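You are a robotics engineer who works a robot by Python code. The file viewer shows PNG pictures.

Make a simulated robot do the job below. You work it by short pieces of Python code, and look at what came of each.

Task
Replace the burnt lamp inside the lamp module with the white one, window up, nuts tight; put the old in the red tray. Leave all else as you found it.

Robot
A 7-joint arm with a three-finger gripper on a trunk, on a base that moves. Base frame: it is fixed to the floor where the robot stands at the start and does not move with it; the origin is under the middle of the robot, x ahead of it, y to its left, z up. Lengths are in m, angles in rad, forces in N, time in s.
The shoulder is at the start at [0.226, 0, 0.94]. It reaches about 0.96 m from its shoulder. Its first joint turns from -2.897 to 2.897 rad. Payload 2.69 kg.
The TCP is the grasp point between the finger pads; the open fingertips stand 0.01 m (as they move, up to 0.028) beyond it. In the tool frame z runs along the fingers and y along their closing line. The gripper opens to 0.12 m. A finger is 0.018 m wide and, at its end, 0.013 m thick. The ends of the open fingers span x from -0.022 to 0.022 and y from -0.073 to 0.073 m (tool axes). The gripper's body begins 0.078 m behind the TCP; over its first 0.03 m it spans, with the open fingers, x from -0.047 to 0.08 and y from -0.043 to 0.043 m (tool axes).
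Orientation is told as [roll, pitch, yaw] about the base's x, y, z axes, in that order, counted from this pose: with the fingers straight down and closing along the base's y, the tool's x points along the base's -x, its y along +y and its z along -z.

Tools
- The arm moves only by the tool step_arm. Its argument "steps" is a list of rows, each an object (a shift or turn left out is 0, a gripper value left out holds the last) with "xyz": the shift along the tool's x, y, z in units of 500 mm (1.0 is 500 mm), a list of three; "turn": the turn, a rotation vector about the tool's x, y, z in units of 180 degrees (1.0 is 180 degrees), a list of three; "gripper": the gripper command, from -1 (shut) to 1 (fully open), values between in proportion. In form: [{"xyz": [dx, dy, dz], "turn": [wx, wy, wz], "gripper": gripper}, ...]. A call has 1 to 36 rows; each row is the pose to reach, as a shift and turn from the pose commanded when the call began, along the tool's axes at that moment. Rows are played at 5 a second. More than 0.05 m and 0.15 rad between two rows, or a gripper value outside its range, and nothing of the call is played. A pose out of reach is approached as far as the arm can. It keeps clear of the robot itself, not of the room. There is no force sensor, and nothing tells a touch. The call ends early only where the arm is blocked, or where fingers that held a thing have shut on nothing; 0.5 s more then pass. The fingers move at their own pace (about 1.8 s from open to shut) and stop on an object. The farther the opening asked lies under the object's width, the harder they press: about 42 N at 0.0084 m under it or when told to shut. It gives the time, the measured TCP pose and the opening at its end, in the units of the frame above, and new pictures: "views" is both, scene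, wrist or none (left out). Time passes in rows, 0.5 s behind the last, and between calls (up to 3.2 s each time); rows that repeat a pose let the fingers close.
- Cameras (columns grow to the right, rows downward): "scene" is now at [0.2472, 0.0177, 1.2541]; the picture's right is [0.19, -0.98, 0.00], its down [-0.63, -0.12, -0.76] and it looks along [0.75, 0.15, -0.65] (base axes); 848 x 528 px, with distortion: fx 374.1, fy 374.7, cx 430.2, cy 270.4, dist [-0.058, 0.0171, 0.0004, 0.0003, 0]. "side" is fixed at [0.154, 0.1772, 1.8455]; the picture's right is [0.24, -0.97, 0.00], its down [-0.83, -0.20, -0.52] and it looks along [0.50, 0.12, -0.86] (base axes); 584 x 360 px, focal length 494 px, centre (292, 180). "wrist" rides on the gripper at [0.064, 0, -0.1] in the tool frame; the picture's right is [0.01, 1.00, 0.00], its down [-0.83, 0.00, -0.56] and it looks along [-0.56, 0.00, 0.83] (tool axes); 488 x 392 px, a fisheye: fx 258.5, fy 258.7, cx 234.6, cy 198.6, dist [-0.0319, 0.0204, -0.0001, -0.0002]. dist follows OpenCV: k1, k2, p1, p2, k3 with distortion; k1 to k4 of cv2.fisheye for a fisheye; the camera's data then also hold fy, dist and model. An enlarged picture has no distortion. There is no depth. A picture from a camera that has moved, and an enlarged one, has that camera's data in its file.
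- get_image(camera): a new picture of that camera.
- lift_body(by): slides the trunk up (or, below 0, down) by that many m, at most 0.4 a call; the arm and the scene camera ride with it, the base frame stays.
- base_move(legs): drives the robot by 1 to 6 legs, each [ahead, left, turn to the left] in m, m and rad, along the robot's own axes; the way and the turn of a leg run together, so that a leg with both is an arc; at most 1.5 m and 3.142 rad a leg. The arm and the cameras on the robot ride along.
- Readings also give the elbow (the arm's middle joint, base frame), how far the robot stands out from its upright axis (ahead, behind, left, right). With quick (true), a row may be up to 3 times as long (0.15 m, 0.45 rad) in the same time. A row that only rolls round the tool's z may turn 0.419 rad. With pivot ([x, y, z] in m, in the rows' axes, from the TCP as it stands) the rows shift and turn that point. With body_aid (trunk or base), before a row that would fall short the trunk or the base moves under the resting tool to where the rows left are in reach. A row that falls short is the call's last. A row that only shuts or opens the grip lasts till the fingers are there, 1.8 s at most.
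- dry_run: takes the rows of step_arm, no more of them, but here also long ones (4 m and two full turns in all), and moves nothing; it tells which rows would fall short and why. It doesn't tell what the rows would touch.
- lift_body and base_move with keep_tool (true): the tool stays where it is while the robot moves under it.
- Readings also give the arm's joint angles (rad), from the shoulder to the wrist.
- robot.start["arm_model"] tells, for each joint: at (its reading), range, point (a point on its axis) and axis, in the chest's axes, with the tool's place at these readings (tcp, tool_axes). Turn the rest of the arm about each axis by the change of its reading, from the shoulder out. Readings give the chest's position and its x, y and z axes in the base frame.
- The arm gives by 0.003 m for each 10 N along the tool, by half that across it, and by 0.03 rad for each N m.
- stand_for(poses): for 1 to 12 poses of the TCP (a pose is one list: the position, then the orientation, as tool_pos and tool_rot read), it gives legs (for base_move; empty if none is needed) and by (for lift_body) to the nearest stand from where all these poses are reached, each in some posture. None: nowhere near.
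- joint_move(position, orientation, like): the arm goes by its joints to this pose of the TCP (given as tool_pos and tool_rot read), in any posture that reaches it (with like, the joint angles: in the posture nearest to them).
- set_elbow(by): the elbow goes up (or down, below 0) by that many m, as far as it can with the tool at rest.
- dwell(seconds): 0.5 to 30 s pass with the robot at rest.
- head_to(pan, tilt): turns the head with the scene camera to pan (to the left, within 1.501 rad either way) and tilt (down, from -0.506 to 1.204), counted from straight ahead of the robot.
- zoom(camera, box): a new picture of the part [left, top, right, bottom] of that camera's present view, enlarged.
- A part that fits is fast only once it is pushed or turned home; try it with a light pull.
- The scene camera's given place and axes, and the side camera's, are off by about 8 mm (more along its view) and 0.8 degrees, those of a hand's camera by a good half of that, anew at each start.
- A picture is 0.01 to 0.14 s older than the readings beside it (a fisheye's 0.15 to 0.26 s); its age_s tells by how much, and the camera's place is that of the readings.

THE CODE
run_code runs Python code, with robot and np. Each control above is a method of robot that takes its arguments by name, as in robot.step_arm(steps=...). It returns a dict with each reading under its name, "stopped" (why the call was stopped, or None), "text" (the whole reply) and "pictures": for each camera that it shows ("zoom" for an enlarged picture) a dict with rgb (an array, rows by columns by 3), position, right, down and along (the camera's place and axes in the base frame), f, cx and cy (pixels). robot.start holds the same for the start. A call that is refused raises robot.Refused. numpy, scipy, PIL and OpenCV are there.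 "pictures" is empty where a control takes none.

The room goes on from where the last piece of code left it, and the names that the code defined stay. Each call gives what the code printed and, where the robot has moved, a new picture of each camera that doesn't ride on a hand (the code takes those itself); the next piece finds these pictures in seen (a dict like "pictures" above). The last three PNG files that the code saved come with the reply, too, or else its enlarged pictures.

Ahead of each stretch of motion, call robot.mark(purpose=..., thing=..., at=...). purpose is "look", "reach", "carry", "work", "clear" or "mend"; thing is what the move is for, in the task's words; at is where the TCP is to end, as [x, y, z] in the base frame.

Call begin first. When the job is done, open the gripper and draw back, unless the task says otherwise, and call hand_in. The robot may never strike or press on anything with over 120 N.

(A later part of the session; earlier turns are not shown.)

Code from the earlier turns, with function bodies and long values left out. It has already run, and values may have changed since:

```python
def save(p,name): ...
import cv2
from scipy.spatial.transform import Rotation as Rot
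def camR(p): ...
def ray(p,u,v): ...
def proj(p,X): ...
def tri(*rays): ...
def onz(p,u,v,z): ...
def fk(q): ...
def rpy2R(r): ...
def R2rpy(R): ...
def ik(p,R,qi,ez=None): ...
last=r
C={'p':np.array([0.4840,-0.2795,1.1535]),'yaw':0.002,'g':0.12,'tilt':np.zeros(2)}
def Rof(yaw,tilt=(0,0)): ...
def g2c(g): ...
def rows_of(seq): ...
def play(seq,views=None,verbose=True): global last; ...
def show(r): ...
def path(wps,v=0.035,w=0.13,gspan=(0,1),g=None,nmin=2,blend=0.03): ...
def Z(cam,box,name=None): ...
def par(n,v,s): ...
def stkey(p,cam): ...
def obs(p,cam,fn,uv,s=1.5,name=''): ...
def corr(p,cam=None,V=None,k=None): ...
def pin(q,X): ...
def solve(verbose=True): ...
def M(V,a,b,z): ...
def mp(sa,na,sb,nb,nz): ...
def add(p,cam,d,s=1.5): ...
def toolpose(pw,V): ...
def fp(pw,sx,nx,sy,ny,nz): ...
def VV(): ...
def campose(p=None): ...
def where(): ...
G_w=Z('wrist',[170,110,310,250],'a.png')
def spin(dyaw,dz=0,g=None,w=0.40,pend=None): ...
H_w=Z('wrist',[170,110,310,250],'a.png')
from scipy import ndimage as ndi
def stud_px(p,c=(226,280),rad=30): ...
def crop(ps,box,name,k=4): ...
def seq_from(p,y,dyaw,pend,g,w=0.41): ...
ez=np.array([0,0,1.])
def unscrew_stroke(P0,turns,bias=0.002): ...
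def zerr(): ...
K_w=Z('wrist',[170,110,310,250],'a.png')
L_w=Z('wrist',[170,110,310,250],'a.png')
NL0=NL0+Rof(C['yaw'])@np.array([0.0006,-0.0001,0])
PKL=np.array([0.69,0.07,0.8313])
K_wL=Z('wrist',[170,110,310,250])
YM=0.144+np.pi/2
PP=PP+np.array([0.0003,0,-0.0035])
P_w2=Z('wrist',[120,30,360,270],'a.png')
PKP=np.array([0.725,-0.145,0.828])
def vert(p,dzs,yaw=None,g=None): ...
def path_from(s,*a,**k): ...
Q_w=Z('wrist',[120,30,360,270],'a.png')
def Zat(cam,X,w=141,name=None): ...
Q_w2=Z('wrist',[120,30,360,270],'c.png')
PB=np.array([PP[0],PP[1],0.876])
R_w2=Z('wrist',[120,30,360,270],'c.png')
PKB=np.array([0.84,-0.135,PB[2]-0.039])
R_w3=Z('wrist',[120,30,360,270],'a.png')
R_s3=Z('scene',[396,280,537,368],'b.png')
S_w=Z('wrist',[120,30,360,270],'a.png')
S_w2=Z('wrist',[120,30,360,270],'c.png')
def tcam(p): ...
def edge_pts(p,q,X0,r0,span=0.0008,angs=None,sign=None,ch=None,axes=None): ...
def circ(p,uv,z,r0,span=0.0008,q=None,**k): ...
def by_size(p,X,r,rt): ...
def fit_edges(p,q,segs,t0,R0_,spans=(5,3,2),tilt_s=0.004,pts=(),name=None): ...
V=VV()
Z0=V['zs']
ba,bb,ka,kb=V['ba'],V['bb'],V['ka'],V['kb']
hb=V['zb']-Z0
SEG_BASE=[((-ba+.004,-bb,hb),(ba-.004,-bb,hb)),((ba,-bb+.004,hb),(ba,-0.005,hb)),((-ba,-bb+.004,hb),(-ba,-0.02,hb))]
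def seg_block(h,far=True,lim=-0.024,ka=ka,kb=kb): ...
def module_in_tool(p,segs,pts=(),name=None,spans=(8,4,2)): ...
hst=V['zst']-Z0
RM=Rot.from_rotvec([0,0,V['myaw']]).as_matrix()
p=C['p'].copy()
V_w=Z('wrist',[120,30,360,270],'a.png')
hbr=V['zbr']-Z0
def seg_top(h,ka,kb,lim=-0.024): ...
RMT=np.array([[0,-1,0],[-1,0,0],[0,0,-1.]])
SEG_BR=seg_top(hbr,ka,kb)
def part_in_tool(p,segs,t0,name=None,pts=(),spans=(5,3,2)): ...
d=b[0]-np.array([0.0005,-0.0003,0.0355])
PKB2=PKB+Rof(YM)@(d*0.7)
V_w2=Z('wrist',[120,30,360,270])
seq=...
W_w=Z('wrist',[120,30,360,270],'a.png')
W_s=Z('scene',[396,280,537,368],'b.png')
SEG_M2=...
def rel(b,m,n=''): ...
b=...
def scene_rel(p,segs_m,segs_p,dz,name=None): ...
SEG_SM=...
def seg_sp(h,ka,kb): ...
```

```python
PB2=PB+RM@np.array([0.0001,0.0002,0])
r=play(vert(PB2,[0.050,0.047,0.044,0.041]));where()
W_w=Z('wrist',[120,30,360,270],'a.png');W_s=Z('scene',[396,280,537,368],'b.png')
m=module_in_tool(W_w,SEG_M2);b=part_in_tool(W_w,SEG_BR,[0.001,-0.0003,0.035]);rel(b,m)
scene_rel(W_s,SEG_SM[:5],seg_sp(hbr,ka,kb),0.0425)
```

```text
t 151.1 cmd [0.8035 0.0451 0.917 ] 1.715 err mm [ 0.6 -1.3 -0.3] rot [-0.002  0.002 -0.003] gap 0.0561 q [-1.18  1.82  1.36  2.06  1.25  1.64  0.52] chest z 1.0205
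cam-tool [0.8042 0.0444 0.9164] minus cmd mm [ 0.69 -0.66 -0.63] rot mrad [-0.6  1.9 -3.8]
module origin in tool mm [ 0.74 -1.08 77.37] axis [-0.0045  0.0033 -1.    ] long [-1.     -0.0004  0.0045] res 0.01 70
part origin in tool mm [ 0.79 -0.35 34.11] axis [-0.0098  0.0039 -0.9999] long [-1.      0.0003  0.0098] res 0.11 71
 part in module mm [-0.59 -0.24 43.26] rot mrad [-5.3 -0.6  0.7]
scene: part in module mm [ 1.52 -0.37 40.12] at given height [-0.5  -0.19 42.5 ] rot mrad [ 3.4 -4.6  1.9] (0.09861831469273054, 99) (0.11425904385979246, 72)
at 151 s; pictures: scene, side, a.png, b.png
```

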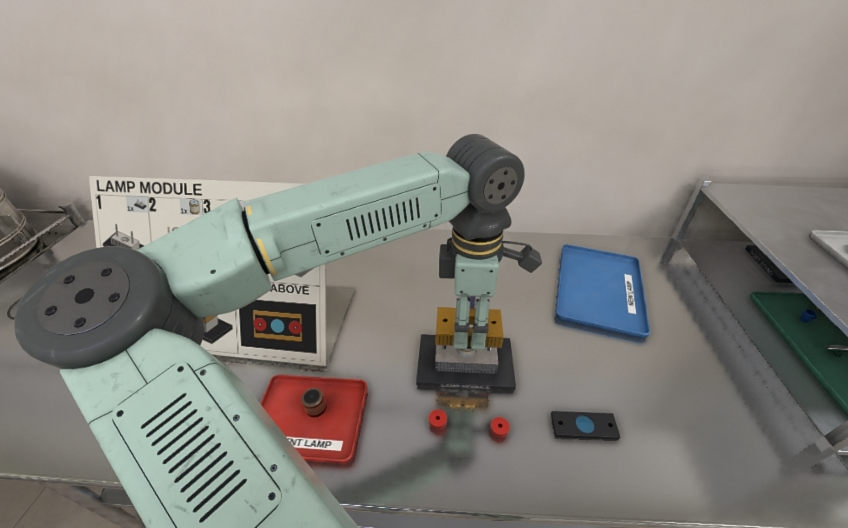

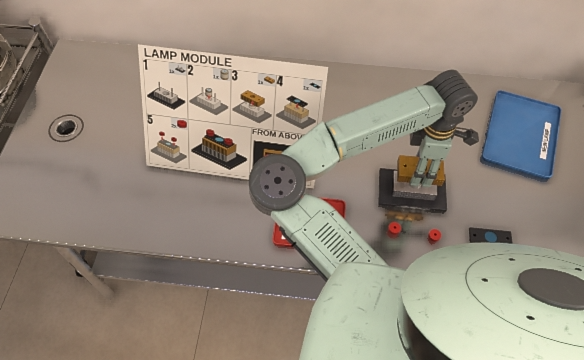

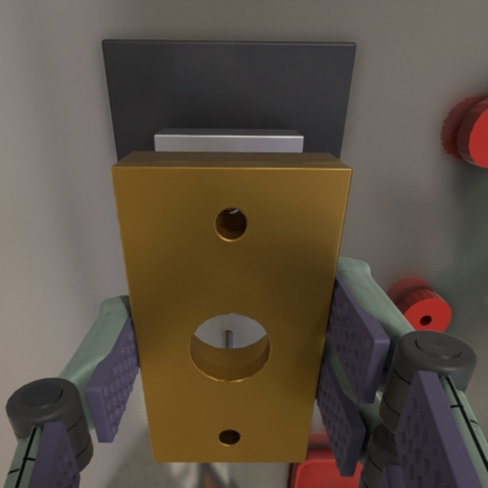

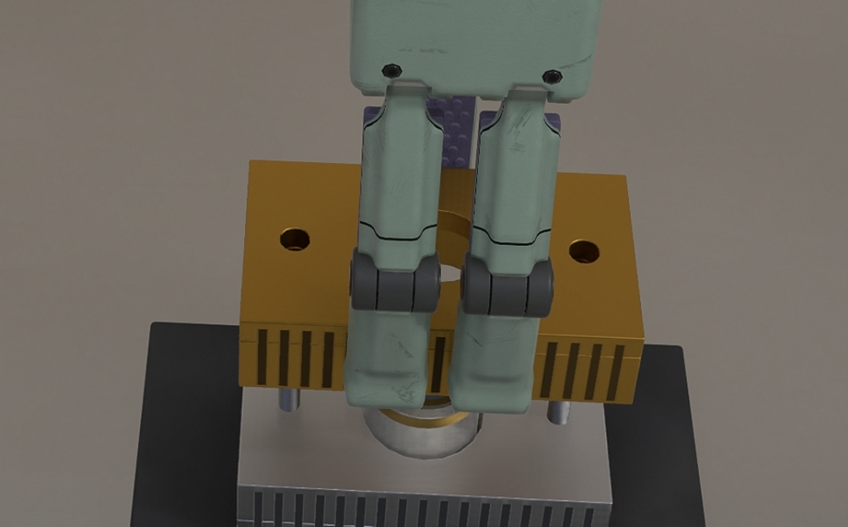

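```python
PB2=PB2+RM@np.array([0.0003,0.0002,0])
r=play(vert(PB2,[0.036,0.029,0.022,0.018,0.015,0.012]));where()
W_w=Z('wrist',[120,30,360,270],'a.png');W_s=Z('scene',[396,300,537,388],'b.png')
m=module_in_tool(W_w,SEG_M2);b=part_in_tool(W_w,SEG_BR,[0.001,-0.0003,0.035]);t,w=rel(b,m)
if not r['stopped'] and t[2]<0.0152 and np.abs(w).max()<0.015:
    r=play(vert(PB2,[0.008,0.004,0.0005,-0.0015,-0.0025]));where()
    W_w=Z('wrist',[120,30,360,270],'a.png');W_s=Z('scene',[396,300,537,388],'b.png')
    m=module_in_tool(W_w,SEG_M2);b=part_in_tool(W_w,SEG_BR,[0.001,-0.0003,0.035]);t,w=rel(b,m)
```

```text
t 152.6 cmd [0.8038 0.0453 0.888 ] 1.715 err mm [ 0.   0.3 -0.9] rot [-0.002  0.002 -0.003] gap 0.0561 q [-1.18  1.79  1.41  2.09  1.3   1.6   0.51] chest z 1.0205
cam-tool [0.8053 0.0444 0.8852] minus cmd mm [ 1.5  -0.9  -2.78] rot mrad [ 0.3  0.4 -4.2]
module origin in tool mm [ 0.89  0.38 48.71] axis [-0.0053  0.0033 -1.    ] long [-1.     -0.0005  0.0053] res 0.01 82
part origin in tool mm [ 0.88 -0.45 34.  ] axis [-0.0117  0.0028 -0.9999] long [-0.9999  0.0012  0.0117] res 0.1 71
 part in module mm [ 0.88 -0.07 14.7 ] rot mrad [-6.4  0.5  1.7]
t 153.8 cmd [0.8038 0.0453 0.8735] 1.715 err mm [0.3 0.1 1. ] rot [-0.002  0.002 -0.003] gap 0.0561 q [-1.18  1.78  1.44  2.09  1.33  1.58  0.5 ] chest z 1.0207
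cam-tool [0.8049 0.0428 0.8746] minus cmd mm [ 1.11 -2.56  1.1 ] rot mrad [-0.2  1.9 -3.5]
module origin in tool mm [ 0.44  0.35 33.99] axis [-0.0004  0.0036 -1.    ] long [-1.     -0.001   0.0004] res 0.02 92
part origin in tool mm [ 0.9  -0.46 33.97] axis [-0.012   0.0027 -0.9999] long [-0.9999  0.0009  0.012 ] res 0.09 71
 part in module mm [ 0.81 -0.46  0.01] rot mrad [-11.6   1.    1.9]
at 154 s; pictures: scene, side, a.png, b.png
```

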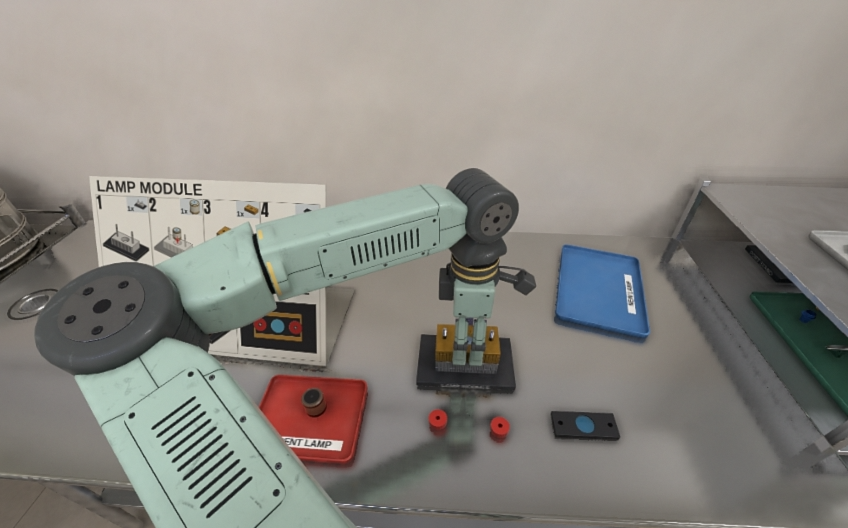

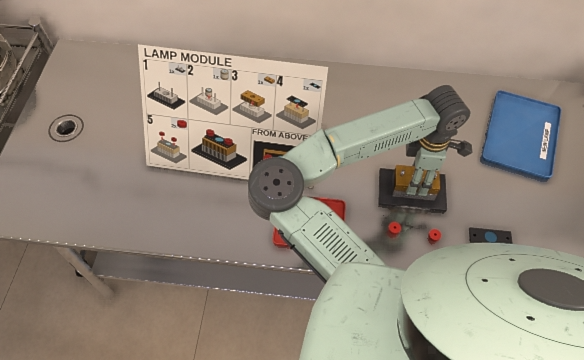

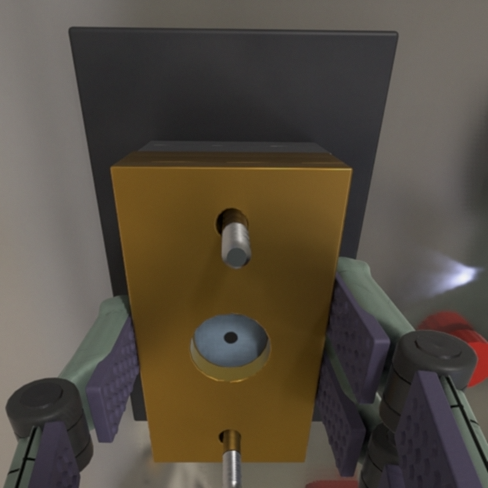

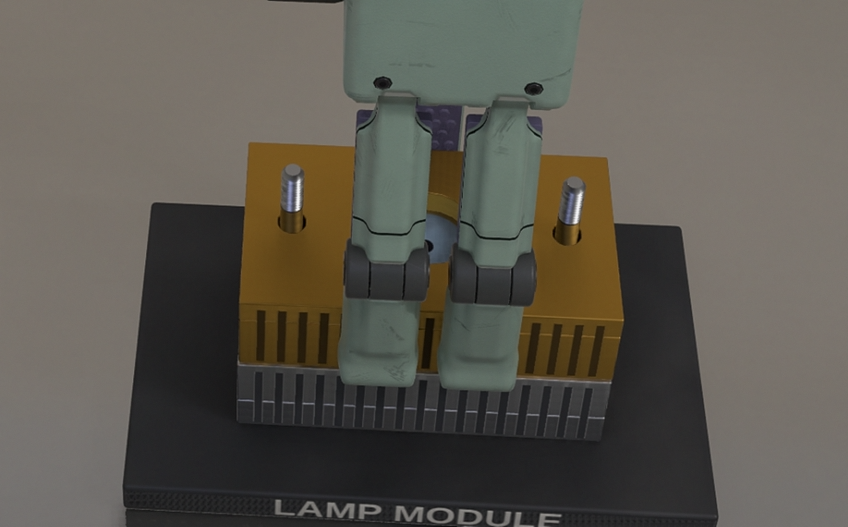

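```python
p=C['p']+RM@np.array([-0.0007,0,0.0005])
robot.mark(purpose='clear',thing='brass block',at=(p+ez*0.06).tolist())
r=play([(p,YM,0.044),(p,YM,0.07)])
robot.mark(purpose='reach',thing='window plate',at=PKP.tolist())
seq=path([((p[0],p[1],0.96),YM),((PKP[0],PKP[1],0.935),YM),(PKP+ez*0.008,YM)],v=0.034,blend=0.03,g=0.052,gspan=(0.35,1))+[(PKP+ez*0.001,YM,0.052)]
r=play(seq);where()
X_w=Z('wrist',[120,30,360,270],'a.png');X_s=Z('scene',[396,300,537,388],'b.png')
pa_,pb_=V['pa'],V['pb'];hp=V['zp']-V['zbr']
SEG_PL=[((-pa_+.002,-pb_,hp),(pa_-.002,-pb_,hp)),((pa_,-pb_+.002,hp),(pa_,-0.016,hp)),((-pa_,-pb_+.002,hp),(-pa_,-0.026,hp)),((pa_,0.016,hp),(pa_,pb_-.002,hp)),((-pa_+.002,pb_,hp),(-0.006,pb_,hp)),((pa_-.002,pb_,hp),(0.006,pb_,hp)),((-pa_,0.03,hp),(-pa_,pb_-.002,hp))]
for p_ in (P_w2,Q_w,Q_w2,X_w): b=part_in_tool(p_,SEG_PL,[0,0,0.030],spans=(7,4,2),name='c.png')
```

```text
t 154.5 cmd [0.8031 0.0452 0.874 ] 1.715 err mm [-0.1 -1.4 -0.1] rot [-0.002  0.002 -0.002] gap 0.0703 q [-1.18  1.78  1.44  2.1   1.33  1.58  0.5 ] chest z 1.0206
t 157.7 cmd [ 0.725  -0.145   0.8286] 1.715 err mm [-1.   0.8  0.9] rot [ 0.     0.    -0.002] gap 0.0517 q [-0.74  1.83  1.55  2.29  1.36  1.42 -0.1 ] chest z 1.0218
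cam-tool [ 0.7251 -0.1452  0.8286] minus cmd mm [ 0.1  -0.24 -0.03] rot mrad [ 2.6  0.3 -2.9]
part origin in tool mm [ 1.58 -0.41 26.83] axis [ 0.0036  0.0031 -1.    ] long [-1.     -0.0024 -0.0036] res 0.1 53
part origin in tool mm [ 0.68 -0.45 27.16] axis [-0.0077  0.0051 -1.    ] long [-1.     -0.0026  0.0077] res 0.08 52
part origin in tool mm [ 0.7   0.1  26.82] axis [-0.0076  0.0047 -1.    ] long [-1.     -0.002   0.0076] res 0.02 52
part origin in tool mm [ 1.88  1.02 29.16] axis [-0.0085  0.0026 -1.    ] long [-1.     -0.0033  0.0085] res 0.1 52
at 158 s; pictures: scene, side, a.png, b.png, c.png
```

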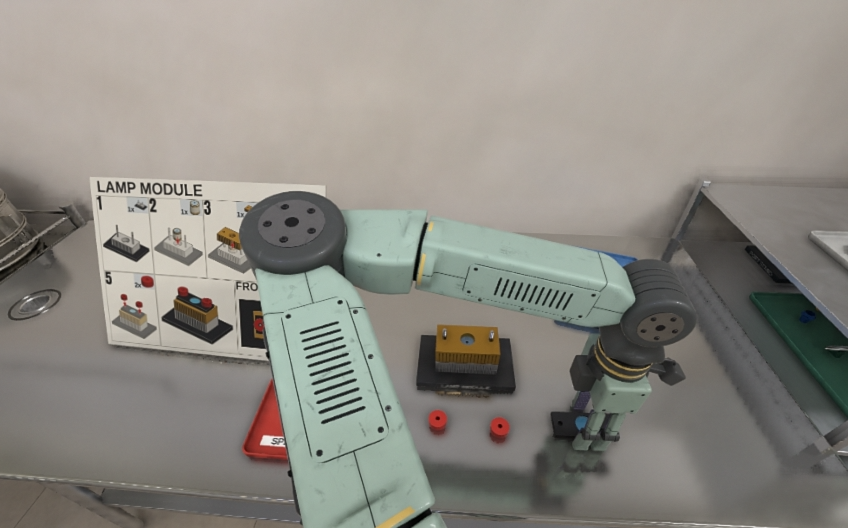

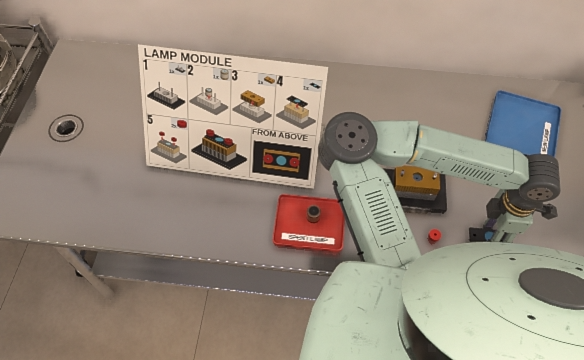

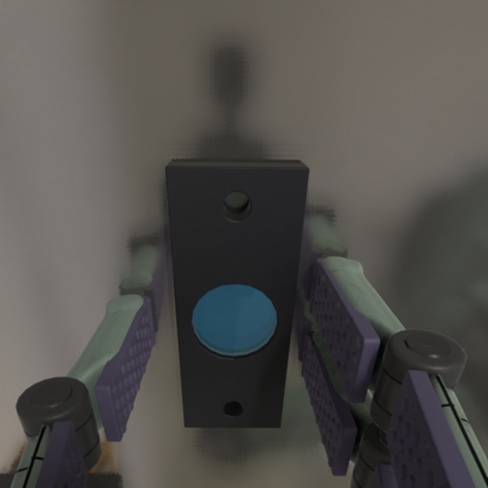

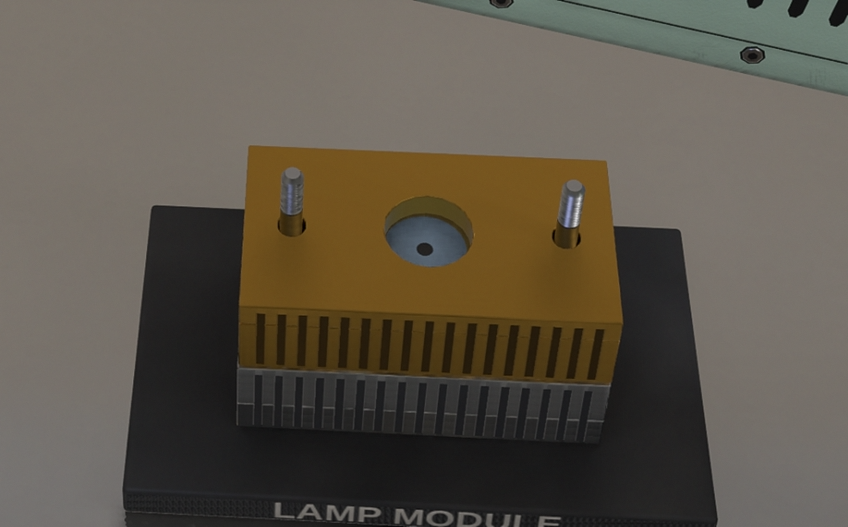

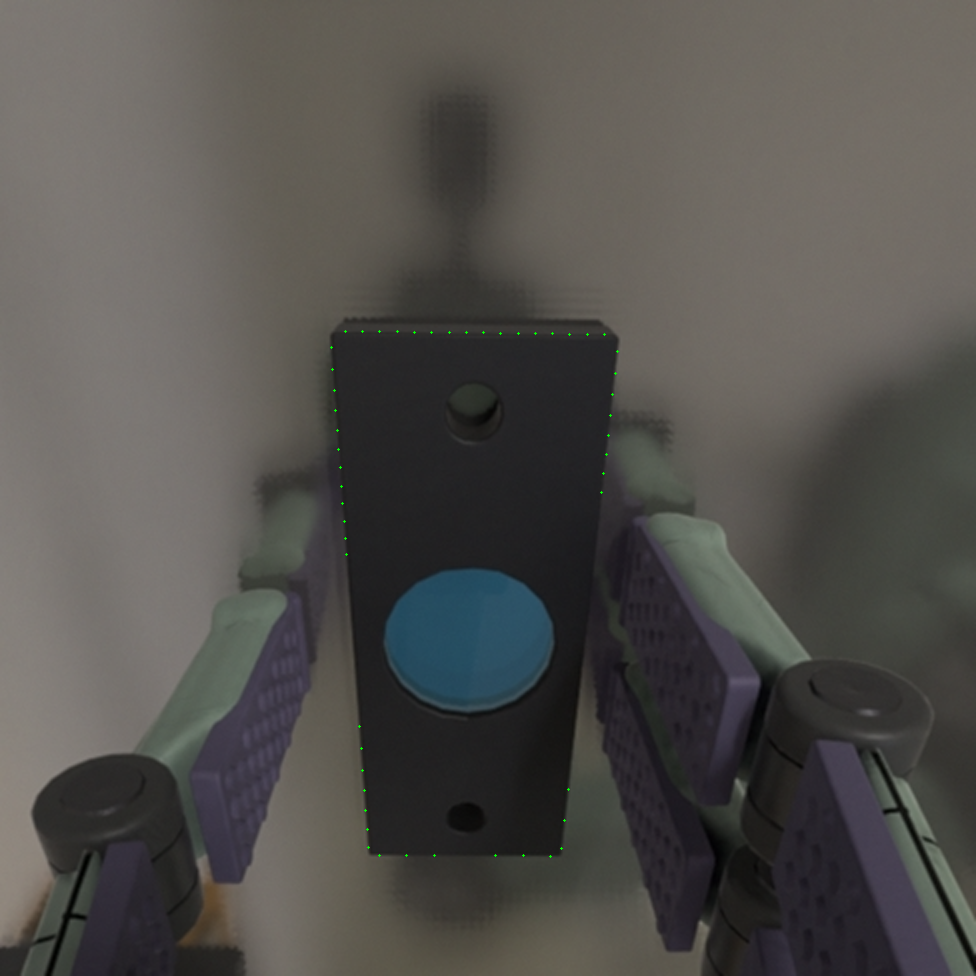

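```python
PKP2=C['p']+Rof(YM)@np.array([0.0008,0.001,0.0014])
r=play([(PKP2,YM,0.045),(PKP2,YM,0.030),(PKP2,YM,0.030)]);where()
X_w2=Z('wrist',[120,30,360,270]);b=part_in_tool(X_w2,SEG_PL,[0.0007,-0.0004,0.0275],spans=(7,4,2))
assert 0.036<last['finger_gap']<0.040
robot.mark(purpose='carry',thing='window plate',at=PP.tolist())
seq=vert(PKP2,[0.004])
seq+=path_from(seq[-1],[((PKP2[0],PKP2[1],0.945),YM),((PP[0],PP[1],0.953),YM),(PP+ez*0.034,YM)],v=0.03,blend=0.03)+vert(PP,[0.029,0.028])
r=play(seq);where()
Y_w=Z('wrist',[120,30,360,270],'a.png');Y_s=Z('scene',[396,280,537,368],'b.png');Y_wn=Z('wrist',[195,95,277,177],'c.png')
SEG_M3=SEG_BASE+[((-ka+.002,-kb,hbr),(ka-.002,-kb,hbr))]
for p_ in (P_w2,Y_w):
    m=module_in_tool(p_,SEG_M3);b=part_in_tool(p_,SEG_PL,[0.0007,-0.0004,0.0275]);rel(b,m)
```

```text
t 158.8 cmd [ 0.7241 -0.1459  0.8272] 1.715 err mm [-0.6  1.4  2.1] rot [ 0.     0.    -0.002] gap 0.038 q [-0.74  1.83  1.56  2.29  1.37  1.42 -0.11] chest z 1.0219
cam-tool [ 0.7237 -0.1466  0.8287] minus cmd mm [-0.42 -0.67  1.48] rot mrad [ 3.   0.1 -2.6]
part origin in tool mm [ 1.1  -0.44 27.04] axis [-0.0075  0.0016 -1.    ] long [-1.      0.0005  0.0075] res 0.06 52
t 162.4 cmd [0.8034 0.0449 0.921 ] 1.715 err mm [ 0.6 -0.8 -0.4] rot [ 0.     0.    -0.002] gap 0.038 q [-1.17  1.77  1.32  2.06  1.27  1.7   0.49] chest z 1.0218
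cam-tool [0.804  0.0432 0.9216] minus cmd mm [ 0.61 -1.72  0.55] rot mrad [ 0.8  0.5 -2.4]
module origin in tool mm [ 0.42 -0.71 53.86] axis [-0.0043  0.0034 -1.    ] long [-1.     -0.0021  0.0043] res 0.01 101
part origin in tool mm [ 1.58 -0.42 26.82] axis [ 0.0035  0.0035 -1.    ] long [-1.     -0.0024 -0.0036] res 0.1 53
 part in module mm [-0.19 -1.28 27.04] rot mrad [ 7.9 -0.1 -0.4]
module origin in tool mm [ 0.64 -0.55 80.83] axis [-0.0005  0.0034 -1.    ] long [-1.     -0.0027  0.0005] res 0.08 87
part origin in tool mm [ 1.97 -0.39 26.71] axis [ 0.0043 -0.0001 -1.    ] long [-1.      0.0015 -0.0043] res 0.09 54
 part in module mm [ 0.03 -1.36 54.12] rot mrad [4.8 3.5 4.2]
at 162 s; pictures: scene, side, a.png, b.png, c.png
```

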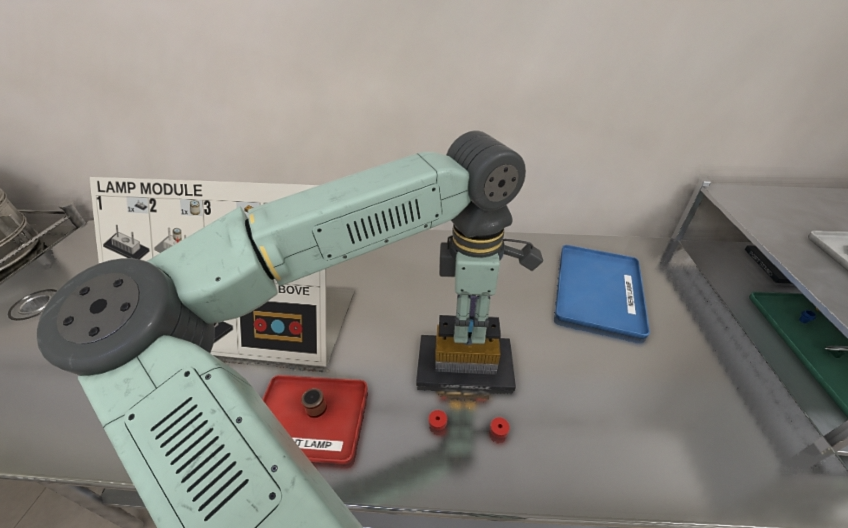

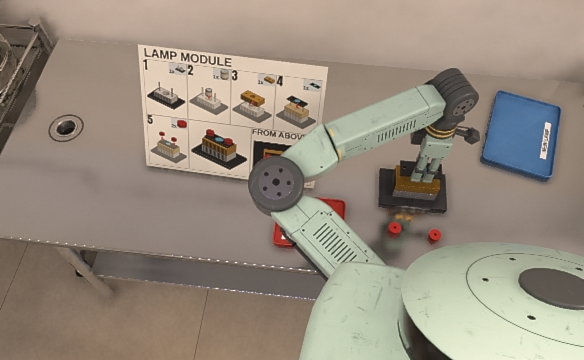

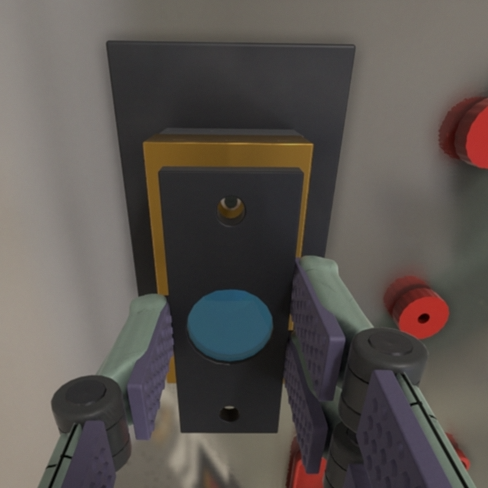

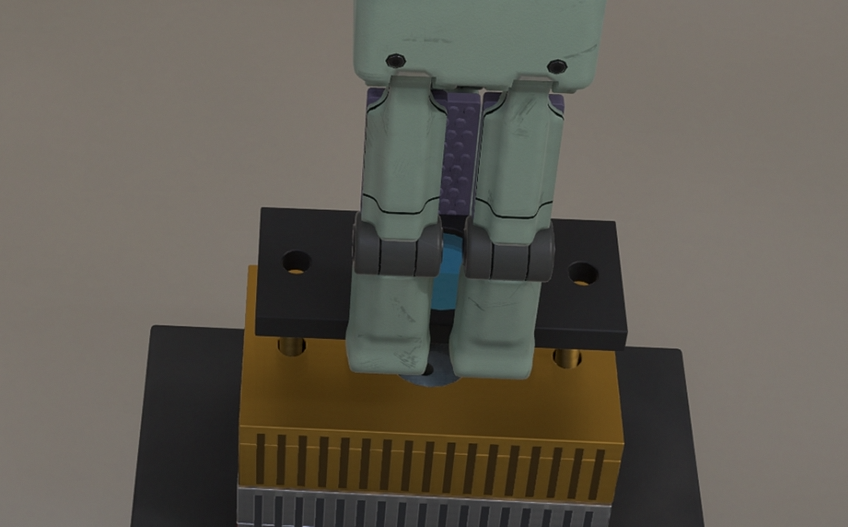

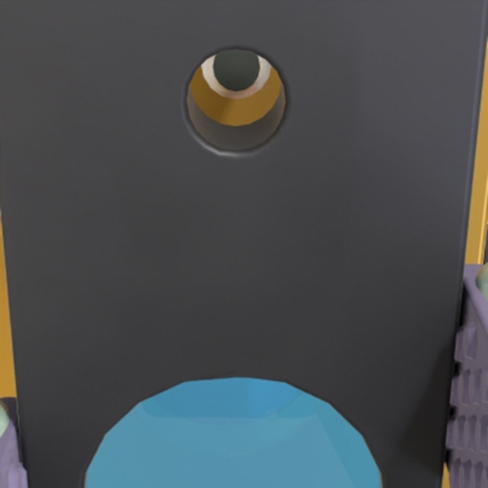

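```python
q=tcam(Y_wn);print(onz(q,237,101,0.0195),onz(q,236.5,68.5,0.0325))
PP2=PP+RM@np.array([0,0.0002,0])
r=play(vert(PP2,[0.025,0.022,0.019,0.016]));where()
Y_w=Z('wrist',[120,30,360,270],'a.png');Y_s=Z('scene',[396,280,537,368],'b.png');Y_wn=Z('wrist',[195,95,277,177],'c.png')
m=module_in_tool(Y_w,SEG_M3);b=part_in_tool(Y_w,SEG_PL,[0.0007,-0.0004,0.0275]);t,w=rel(b,m)
if not r['stopped'] and t[2]<0.0445 and np.abs(w).max()<0.02:
    r=play(vert(PP2,[0.011,0.006,0.002,0.0]));where()
    Y_w=Z('wrist',[120,30,360,270],'a.png');Y_s=Z('scene',[396,290,537,378],'b.png');Y_wn=Z('wrist',[195,95,277,177],'c.png')
    m=module_in_tool(Y_w,SEG_M3);b=part_in_tool(Y_w,SEG_PL,[0.0007,-0.0004,0.0275]);t,w=rel(b,m)
```

```text
[ 0.0379 -0.0003  0.0195] [ 0.0373 -0.0003  0.0325]
t 163.5 cmd [0.8034 0.0451 0.909 ] 1.715 err mm [ 0.1 -0.5  0.2] rot [ 0.     0.    -0.002] gap 0.038 q [-1.17  1.76  1.34  2.07  1.3   1.68  0.49] chest z 1.0218
cam-tool [0.8035 0.0438 0.9083] minus cmd mm [ 0.08 -1.32 -0.66] rot mrad [ 0.9 -0.4 -1.5]
module origin in tool mm [ 1.2  -0.77 70.57] axis [-0.0012  0.0034 -1.    ] long [-1.     -0.0027  0.0011] res 0.03 93
part origin in tool mm [ 1.98 -0.39 26.71] axis [ 0.004  -0.0006 -1.    ] long [-1.      0.0014 -0.004 ] res 0.09 54
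 part in module mm [-0.23 -0.84 43.86] rot mrad [5.1 4.  4.1]
t 164.6 cmd [0.8034 0.0451 0.893 ] 1.715 err mm [-0.3 -0.5  2. ] rot [ 0.     0.    -0.002] gap 0.038 q [-1.17  1.74  1.37  2.08  1.32  1.66  0.49] chest z 1.0219
cam-tool [0.8036 0.0442 0.8955] minus cmd mm [ 0.23 -0.87  2.52] rot mrad [ 0.3  0.2 -1.9]
module origin in tool mm [ 0.61 -0.45 54.7 ] axis [-0.0002  0.0037 -1.    ] long [-1.     -0.0028  0.0002] res 0.09 101
part origin in tool mm [ 1.98 -0.4  26.7 ] axis [ 0.0044  0.0004 -1.    ] long [-1.      0.0013 -0.0044] res 0.09 54
 part in module mm [ 0.06 -1.38 27.99] rot mrad [4.6 3.2 4.1]
at 165 s; pictures: scene, side, a.png, b.png, c.png
```

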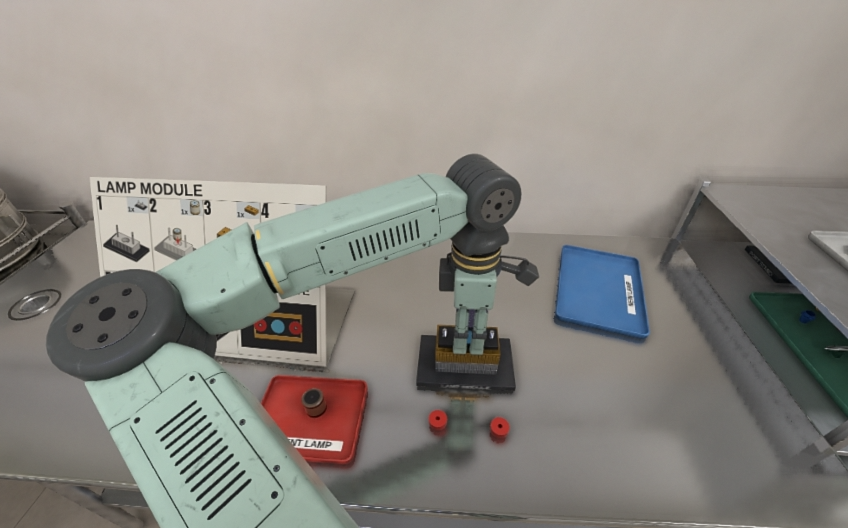

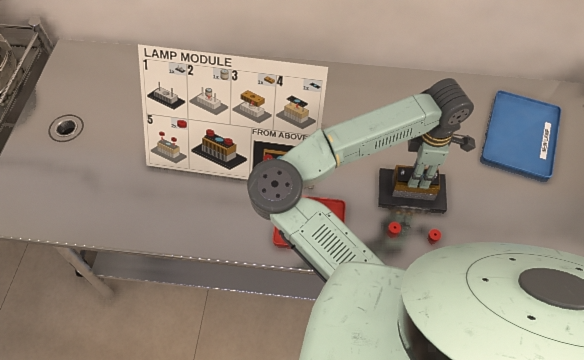

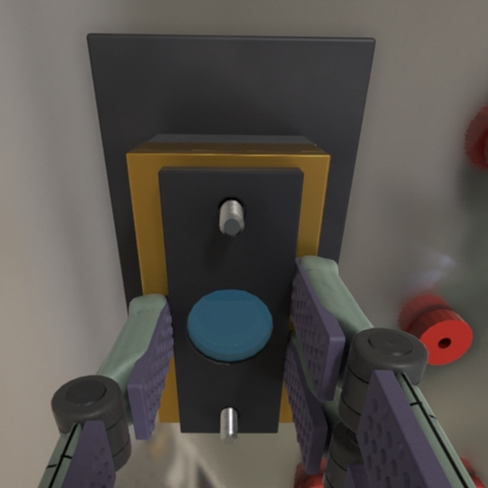

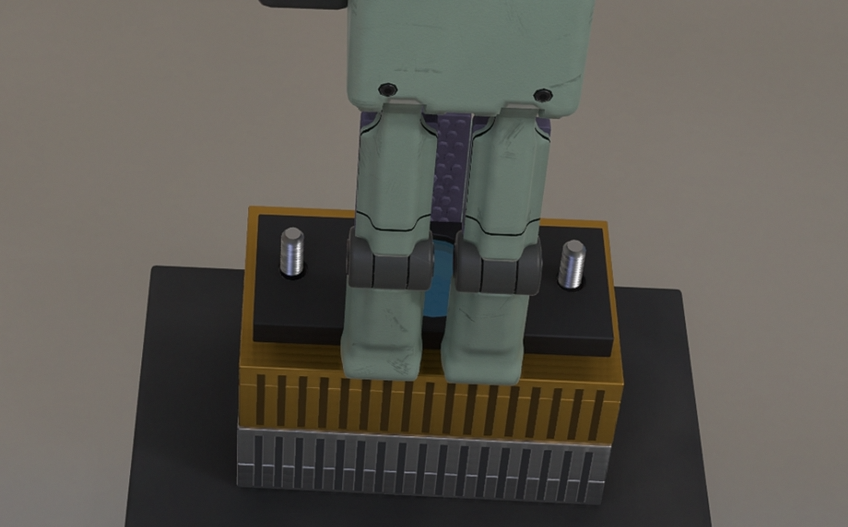

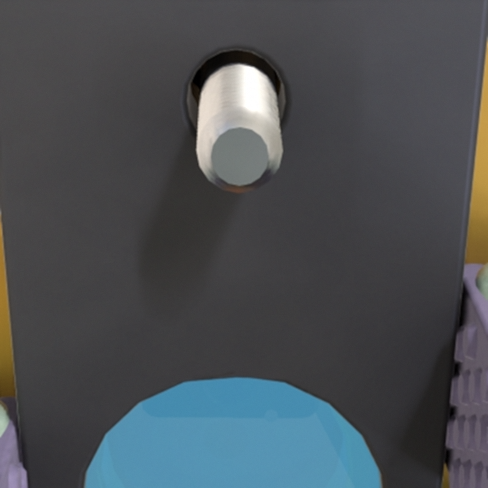

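```python
p=C['p']-ez*0.0005
robot.mark(purpose='clear',thing='window plate',at=(p+ez*0.05).tolist())
r=play([(p,YM,0.030),(p,YM,0.048)])
robot.mark(purpose='reach',thing='left nut',at=PKL.tolist())
seq=path([((p[0],p[1],0.955),YM),((PKL[0],PKL[1],0.945),2.2),(PKL+ez*0.008,2.4)],v=0.03,blend=0.03)+[(PKL+ez*0.001,2.4,0.048)]
r=play(seq);where()
K2=Z('wrist',[170,110,310,250],'a.png');K2s=Z('side',[365,150,465,220],'b.png')
def nut_pose(p,uv=(225,280),rt=None):
    c=circ(p,uv,0.0146,0.00325,span=0.0012)
    q=tcam(p);uv=proj(q,c[0])[0]
    angs=np.r_[np.linspace(-0.9,0.9,25),np.pi+np.linspace(-0.9,0.9,25)]
    o=circ(p,uv,0.0146,0.0135,span=0.0007,angs=angs)
    return c[0],o[0],o[1]
for n,p_ in (('G',G_w),('H',H_w),('L',L_w),('K',K_w),('KL',K_wL),('now',K2)):
    a,b,r_=nut_pose(p_,stud_px(p_)[1][:2]);print(n,stud_px(p_)[1],(a*1000).round(2),(b*1000).round(2),round(r_*1000,3))
```

```text
t 165.2 cmd [0.8034 0.0451 0.8925] 1.715 err mm [-0.2 -0.5  2.1] rot [ 0.     0.    -0.002] gap 0.0483 q [-1.17  1.74  1.37  2.08  1.32  1.66  0.49] chest z 1.0218
t 168.1 cmd [0.69   0.07   0.8317] 2.4 err mm [ 0.5 -0.9  0.2] rot [ 0.002 -0.002 -0.005] gap 0.0481 q [-1.48  1.74  1.47  2.46  1.39  1.5  -0.24] chest z 1.0201
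cam-tool [0.692  0.0691 0.8318] minus cmd mm [ 1.99 -0.92  0.11] rot mrad [ 4.5 -1.7 -4.6]
G (np.float64(225.8), np.float64(281.91), 1361, 300) [-0.91  0.26 14.6 ] [-0.34  0.24 14.6 ] 13.548
H (np.float64(226.0), np.float64(282.25), 1350, 301) [-0.63  0.27 14.6 ] [-0.37  0.26 14.6 ] 13.538
L (np.float64(224.8), np.float64(272.93), 1313, 291) [ 0.65  0.08 14.6 ] [ 1.11  0.12 14.6 ] 13.256
K (np.float64(226.35), np.float64(277.96), 1345, 297) [ 0.33  0.22 14.6 ] [ 0.38  0.2  14.6 ] 13.445
KL (np.float64(224.3), np.float64(279.72), 1343, 298) [-0.02 -0.04 14.6 ] [ 0.02 -0.06 14.6 ] 13.39
now (np.float64(228.84), np.float64(282.14), 1326, 301) [-0.42  0.66 14.6 ] [-0.37  0.64 14.6 ] 13.306
at 168 s; pictures: scene, side, a.png, b.png
```

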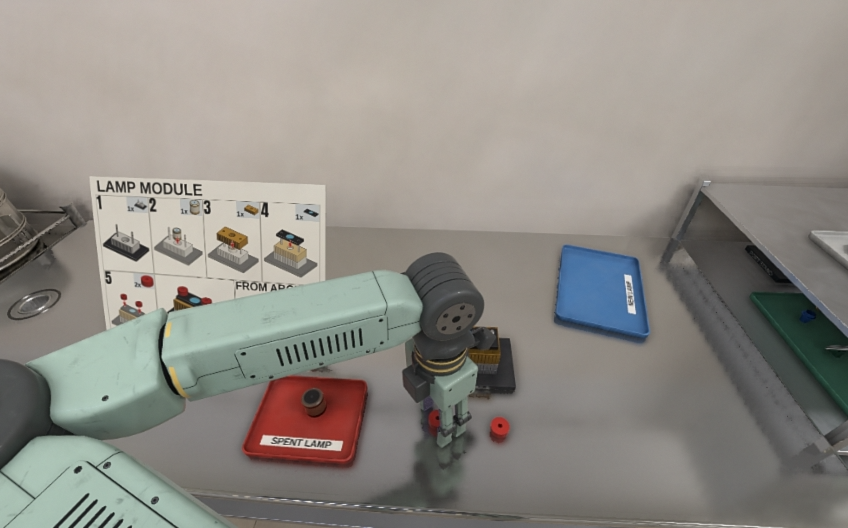

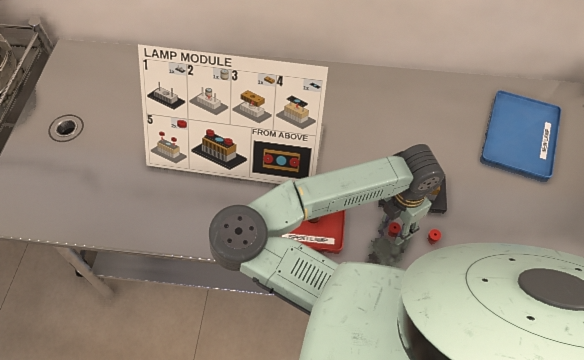

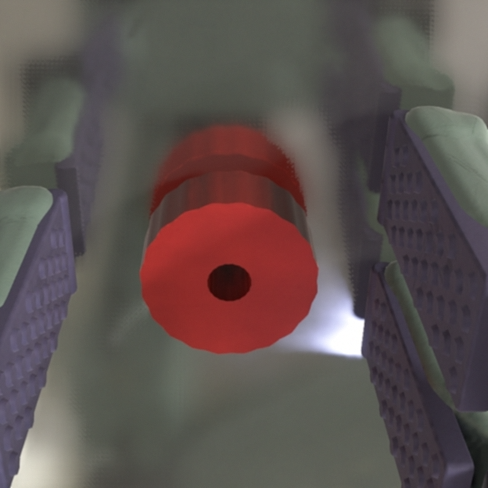

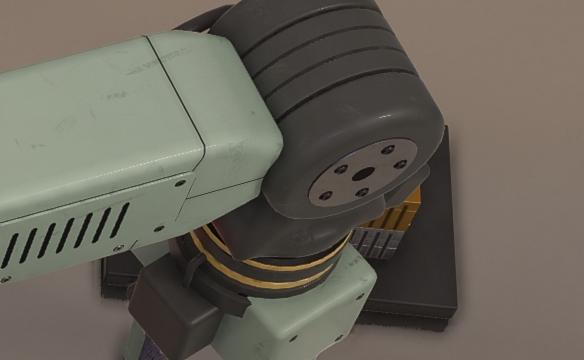

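```python
p=C['p']+Rof(C['yaw'])@np.array([-0.0008,0.0004,0.001]);y=C['yaw']
r=play([(p,y,0.036),(p,y,0.016),(p,y,0.016)]);where()
def nut_in_tool(p_):
    a,b,r_=nut_pose(p_,stud_px(p_)[1][:2]);X=by_size(p_,b,r_,0.01354);print('nut in tool',stud_px(p_),(X*1000).round(2));return X
K3=Z('wrist',[170,110,310,250]);nut_in_tool(K3)
assert 0.024<last['finger_gap']<0.028
YH=0.144+np.pi
robot.mark(purpose='carry',thing='left nut',at=(NL0+ez*0.005).tolist())
seq=vert(p,[0.004])
seq+=path_from(seq[-1],[((p[0],p[1],0.95),2.75),((NL0[0],NL0[1],0.955),YH-0.05),(NL0+ez*0.025,YH)],v=0.028,blend=0.03)+vert(NL0,[0.02,0.019],yaw=YH)
r=play(seq);where()
AA_w=Z('wrist',[120,30,360,270],'a.png');AA_s=Z('scene',[396,290,537,378],'b.png');AA_z=Z('wrist',[170,110,310,250],'c.png');Xn=nut_in_tool(AA_z)
```

```text
t 169.3 cmd [0.6891 0.0702 0.8307] 2.4 err mm [ 1.  -1.   0.5] rot [ 0.003 -0.003  0.003] gap 0.0263 q [-1.48  1.74  1.47  2.47  1.39  1.5  -0.25] chest z 1.0201
cam-tool [0.6916 0.0687 0.831 ] minus cmd mm [ 2.46 -1.53  0.34] rot mrad [ 3.4 -0.2  1.1]
nut in tool (None, (np.float64(224.63), np.float64(287.22), 1331, 306)) [-1.42  0.05 14.85]
t 172.1 cmd [0.7975 0.0818 0.9237] 3.286 err mm [-0.7 -0.3 -0.9] rot [-0.     0.003  0.002] gap 0.0263 q [-1.28  1.86  1.36  2.06  1.22  1.61 -0.96] chest z 1.0202
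cam-tool [0.7976 0.0805 0.9219] minus cmd mm [ 0.11 -1.25 -1.78] rot mrad [-2.   1.2  1.9]
nut in tool (None, (np.float64(224.74), np.float64(286.83), 1344, 305)) [-1.29  0.05 14.59]
at 172 s; pictures: scene, side, a.png, b.png, c.png
```

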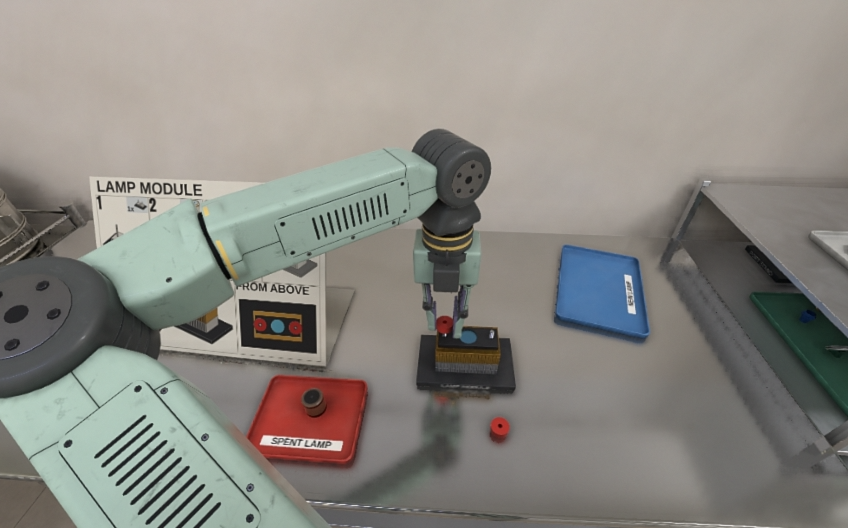

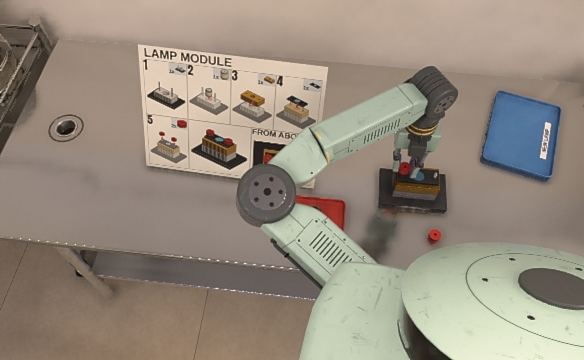

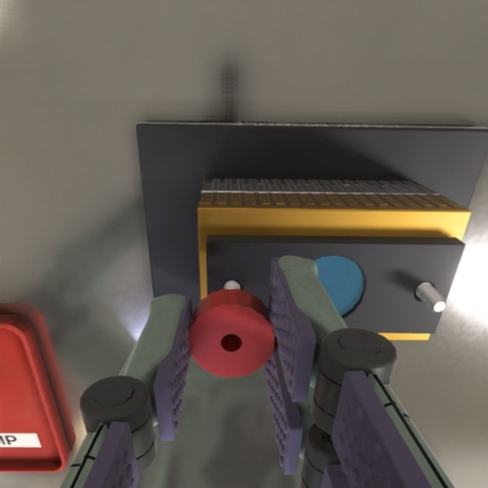

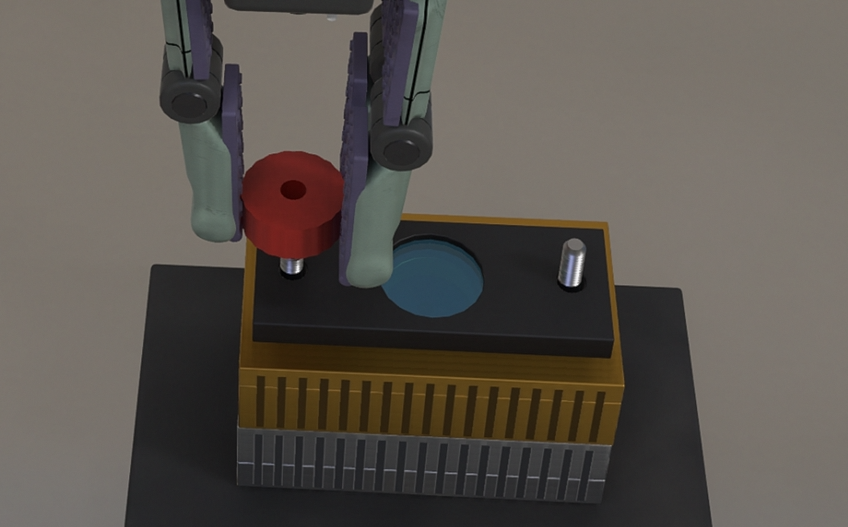

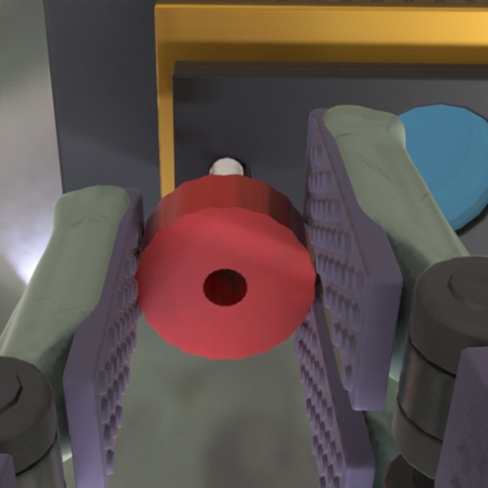

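```python
hpl=V['zp']-Z0;sp_=V['sp']
def nut_rel(pw,pz,ps,uv_s,segs,pts,side,spts):
    m=module_in_tool(pw,segs,pts,name='a.png',spans=(6,3,2))
    o,d=ray(tcam(pz),*stud_px(pz)[1][:2]);r1=(m[1].T@(o-m[0]),m[1].T@d)
    q=corr(ps);ms=fit_edges(ps,q,SEG_SM[:5],np.array([V['mx'],V['my'],Z0]),RM,spans=(6,3,2),tilt_s=0.0005,pts=spts)
    o,d=ray(q,*uv_s);r2=(ms[1].T@(o-ms[0]),ms[1].T@d)
    X,e=tri(r1,r2);X=X-np.array([0,side*sp_,hst])
    X2=m[1].T@(nut_in_tool(pz)-m[0])-np.array([0,side*sp_,hst])
    print('nut top from stud tip mm: two views',(X*1000).round(2),e,'wrist only',(X2*1000).round(2));return X,m
uvb=proj(tcam(AA_w),onz(tcam(AA_z),226.5,157,0.048))[0]
SEG_HL=[((ba,bb-.004,hb),(ba,-0.07,hb)),((ba-.004,bb,hb),(-0.02,bb,hb)),((ba-.02,-bb,hb),(ba-.04,-bb,hb))]
X,m=nut_rel(AA_w,AA_z,AA_s,(293,189.5),SEG_HL,[((0,-sp_,hst),(440,306)),((0.003,sp_,hpl),uvb)],1,[((0,-sp_,hst),(575,244.5))])
print(proj(tcam(AA_w),[m[0]+m[1]@np.array(P) for P in [(0,-sp_,hst),(0.003,sp_,hpl),(ba,bb,hb)]]),uvb)
```

```text
module origin in tool mm [ 1.82 37.44 83.63] axis [-0.0052  0.0028 -1.    ] long [ 0.0046 -1.     -0.0028] res 0.06 63
nut in tool (None, (np.float64(224.74), np.float64(286.83), 1344, 305)) [-1.29  0.05 14.59]
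nut top from stud tip mm: two views [-3.27  0.14 20.14] [0.0003, 0.0003] wrist only [-2.93  0.4  20.81]
[[440.0352 306.0285]
 [231.6539 279.8211]
 [134.9153 123.3948]] [231.765  280.3098]
at 172 s; pictures: a.png
```

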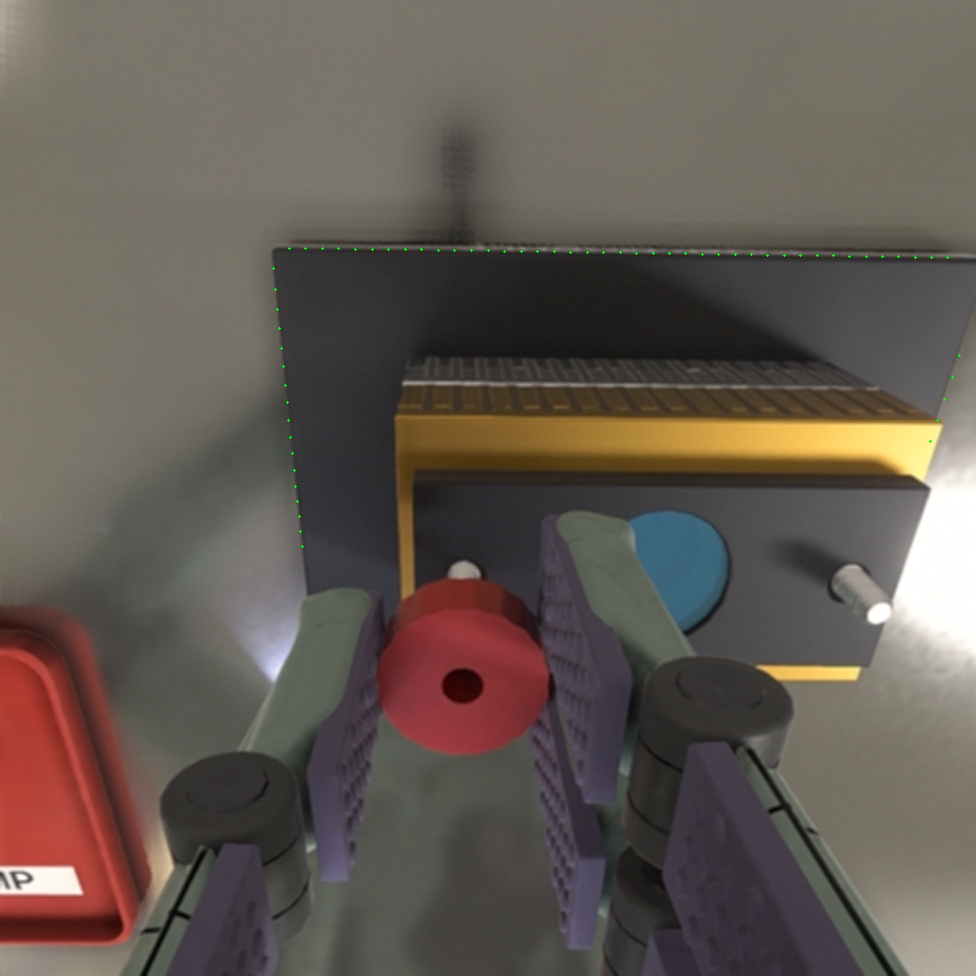

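```python
p=C['p']+RM@np.array([0.0029,-0.0002,-0.002])
r=play([(p,YH,0.016)]);where()
AA_w=Z('wrist',[120,30,360,270]);AA_s=Z('scene',[396,290,537,378],'b.png');AA_z=Z('wrist',[170,110,310,250],'c.png')
def hole_scene(ps,guess,rad=22):
    im=ps['rgb'].astype(float);yy,xx=np.mgrid[:im.shape[0],:im.shape[1]]
    for it in range(2):
        d2=(xx-guess[0])**2+(yy-guess[1])**2
        top=np.median(im[...,0][(d2<(rad+3)**2)&(d2>(rad-4)**2)]);h=(d2<rad**2)&((im[...,0]<0.8*top)|(im[...,1]>0.6*im[...,0]))
        guess=(xx[h].mean(),yy[h].mean())
    return guess
def track(p0,uv0,p1,h=9,s=25):
    u,v=int(round(uv0[0])),int(round(uv0[1]));T=p0['rgb'][v-h:v+h+1,u-h:u+h+1].astype(np.float32)
    l,t=max(0,u-h-s),max(0,v-h-s);I=p1['rgb'][t:v+h+s+1,l:u+h+s+1].astype(np.float32)
    R=cv2.matchTemplate(I,T,cv2.TM_CCOEFF_NORMED);j,i=np.unravel_index(R.argmax(),R.shape)
    f=lambda a,b,c:0.5*(a-c)/(a-2*b+c)
    return np.array([l+i+h+f(*R[j,i-1:i+2])+uv0[0]-u,t+j+h+f(*R[j-1:j+2,i])+uv0[1]-v])
def bright_tip(p,guess,rad=14):
    im=p['rgb'].astype(float).min(2);yy,xx=np.mgrid[:im.shape[0],:im.shape[1]]
    k=((xx-guess[0])**2+(yy-guess[1])**2<rad**2);lab,n=ndi.label(k&(im>225))
    c=[np.array(ndi.center_of_mass(lab==i+1))[::-1] for i in range(n)];print([(x.round(1),int((lab==i+1).sum())) for i,x in enumerate(c)])
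bright_tip(AA_w,(442,315));print(hole_scene(AA_s,(293,186)));save(AA_w,'a.png')
```

```text
t 172.7 cmd [0.8004 0.082  0.9217] 3.286 err mm [ 0.3  1.2 -0.1] rot [-0.002  0.003  0.002] gap 0.0263 q [-1.28  1.86  1.37  2.05  1.22  1.61 -0.95] chest z 1.0202
cam-tool [0.8014 0.0815 0.9208] minus cmd mm [ 0.99 -0.52 -0.85] rot mrad [-0.9  3.3  1.6]
[(array([450.7, 305.3]), 6), (array([454., 308.]), 1), (array([441.6, 313. ]), 80), (array([455. , 310.5]), 2)]
(np.float64(291.5929648241206), np.float64(186.1532663316583))
at 173 s; pictures: scene, side, b.png, c.png, a.png
```

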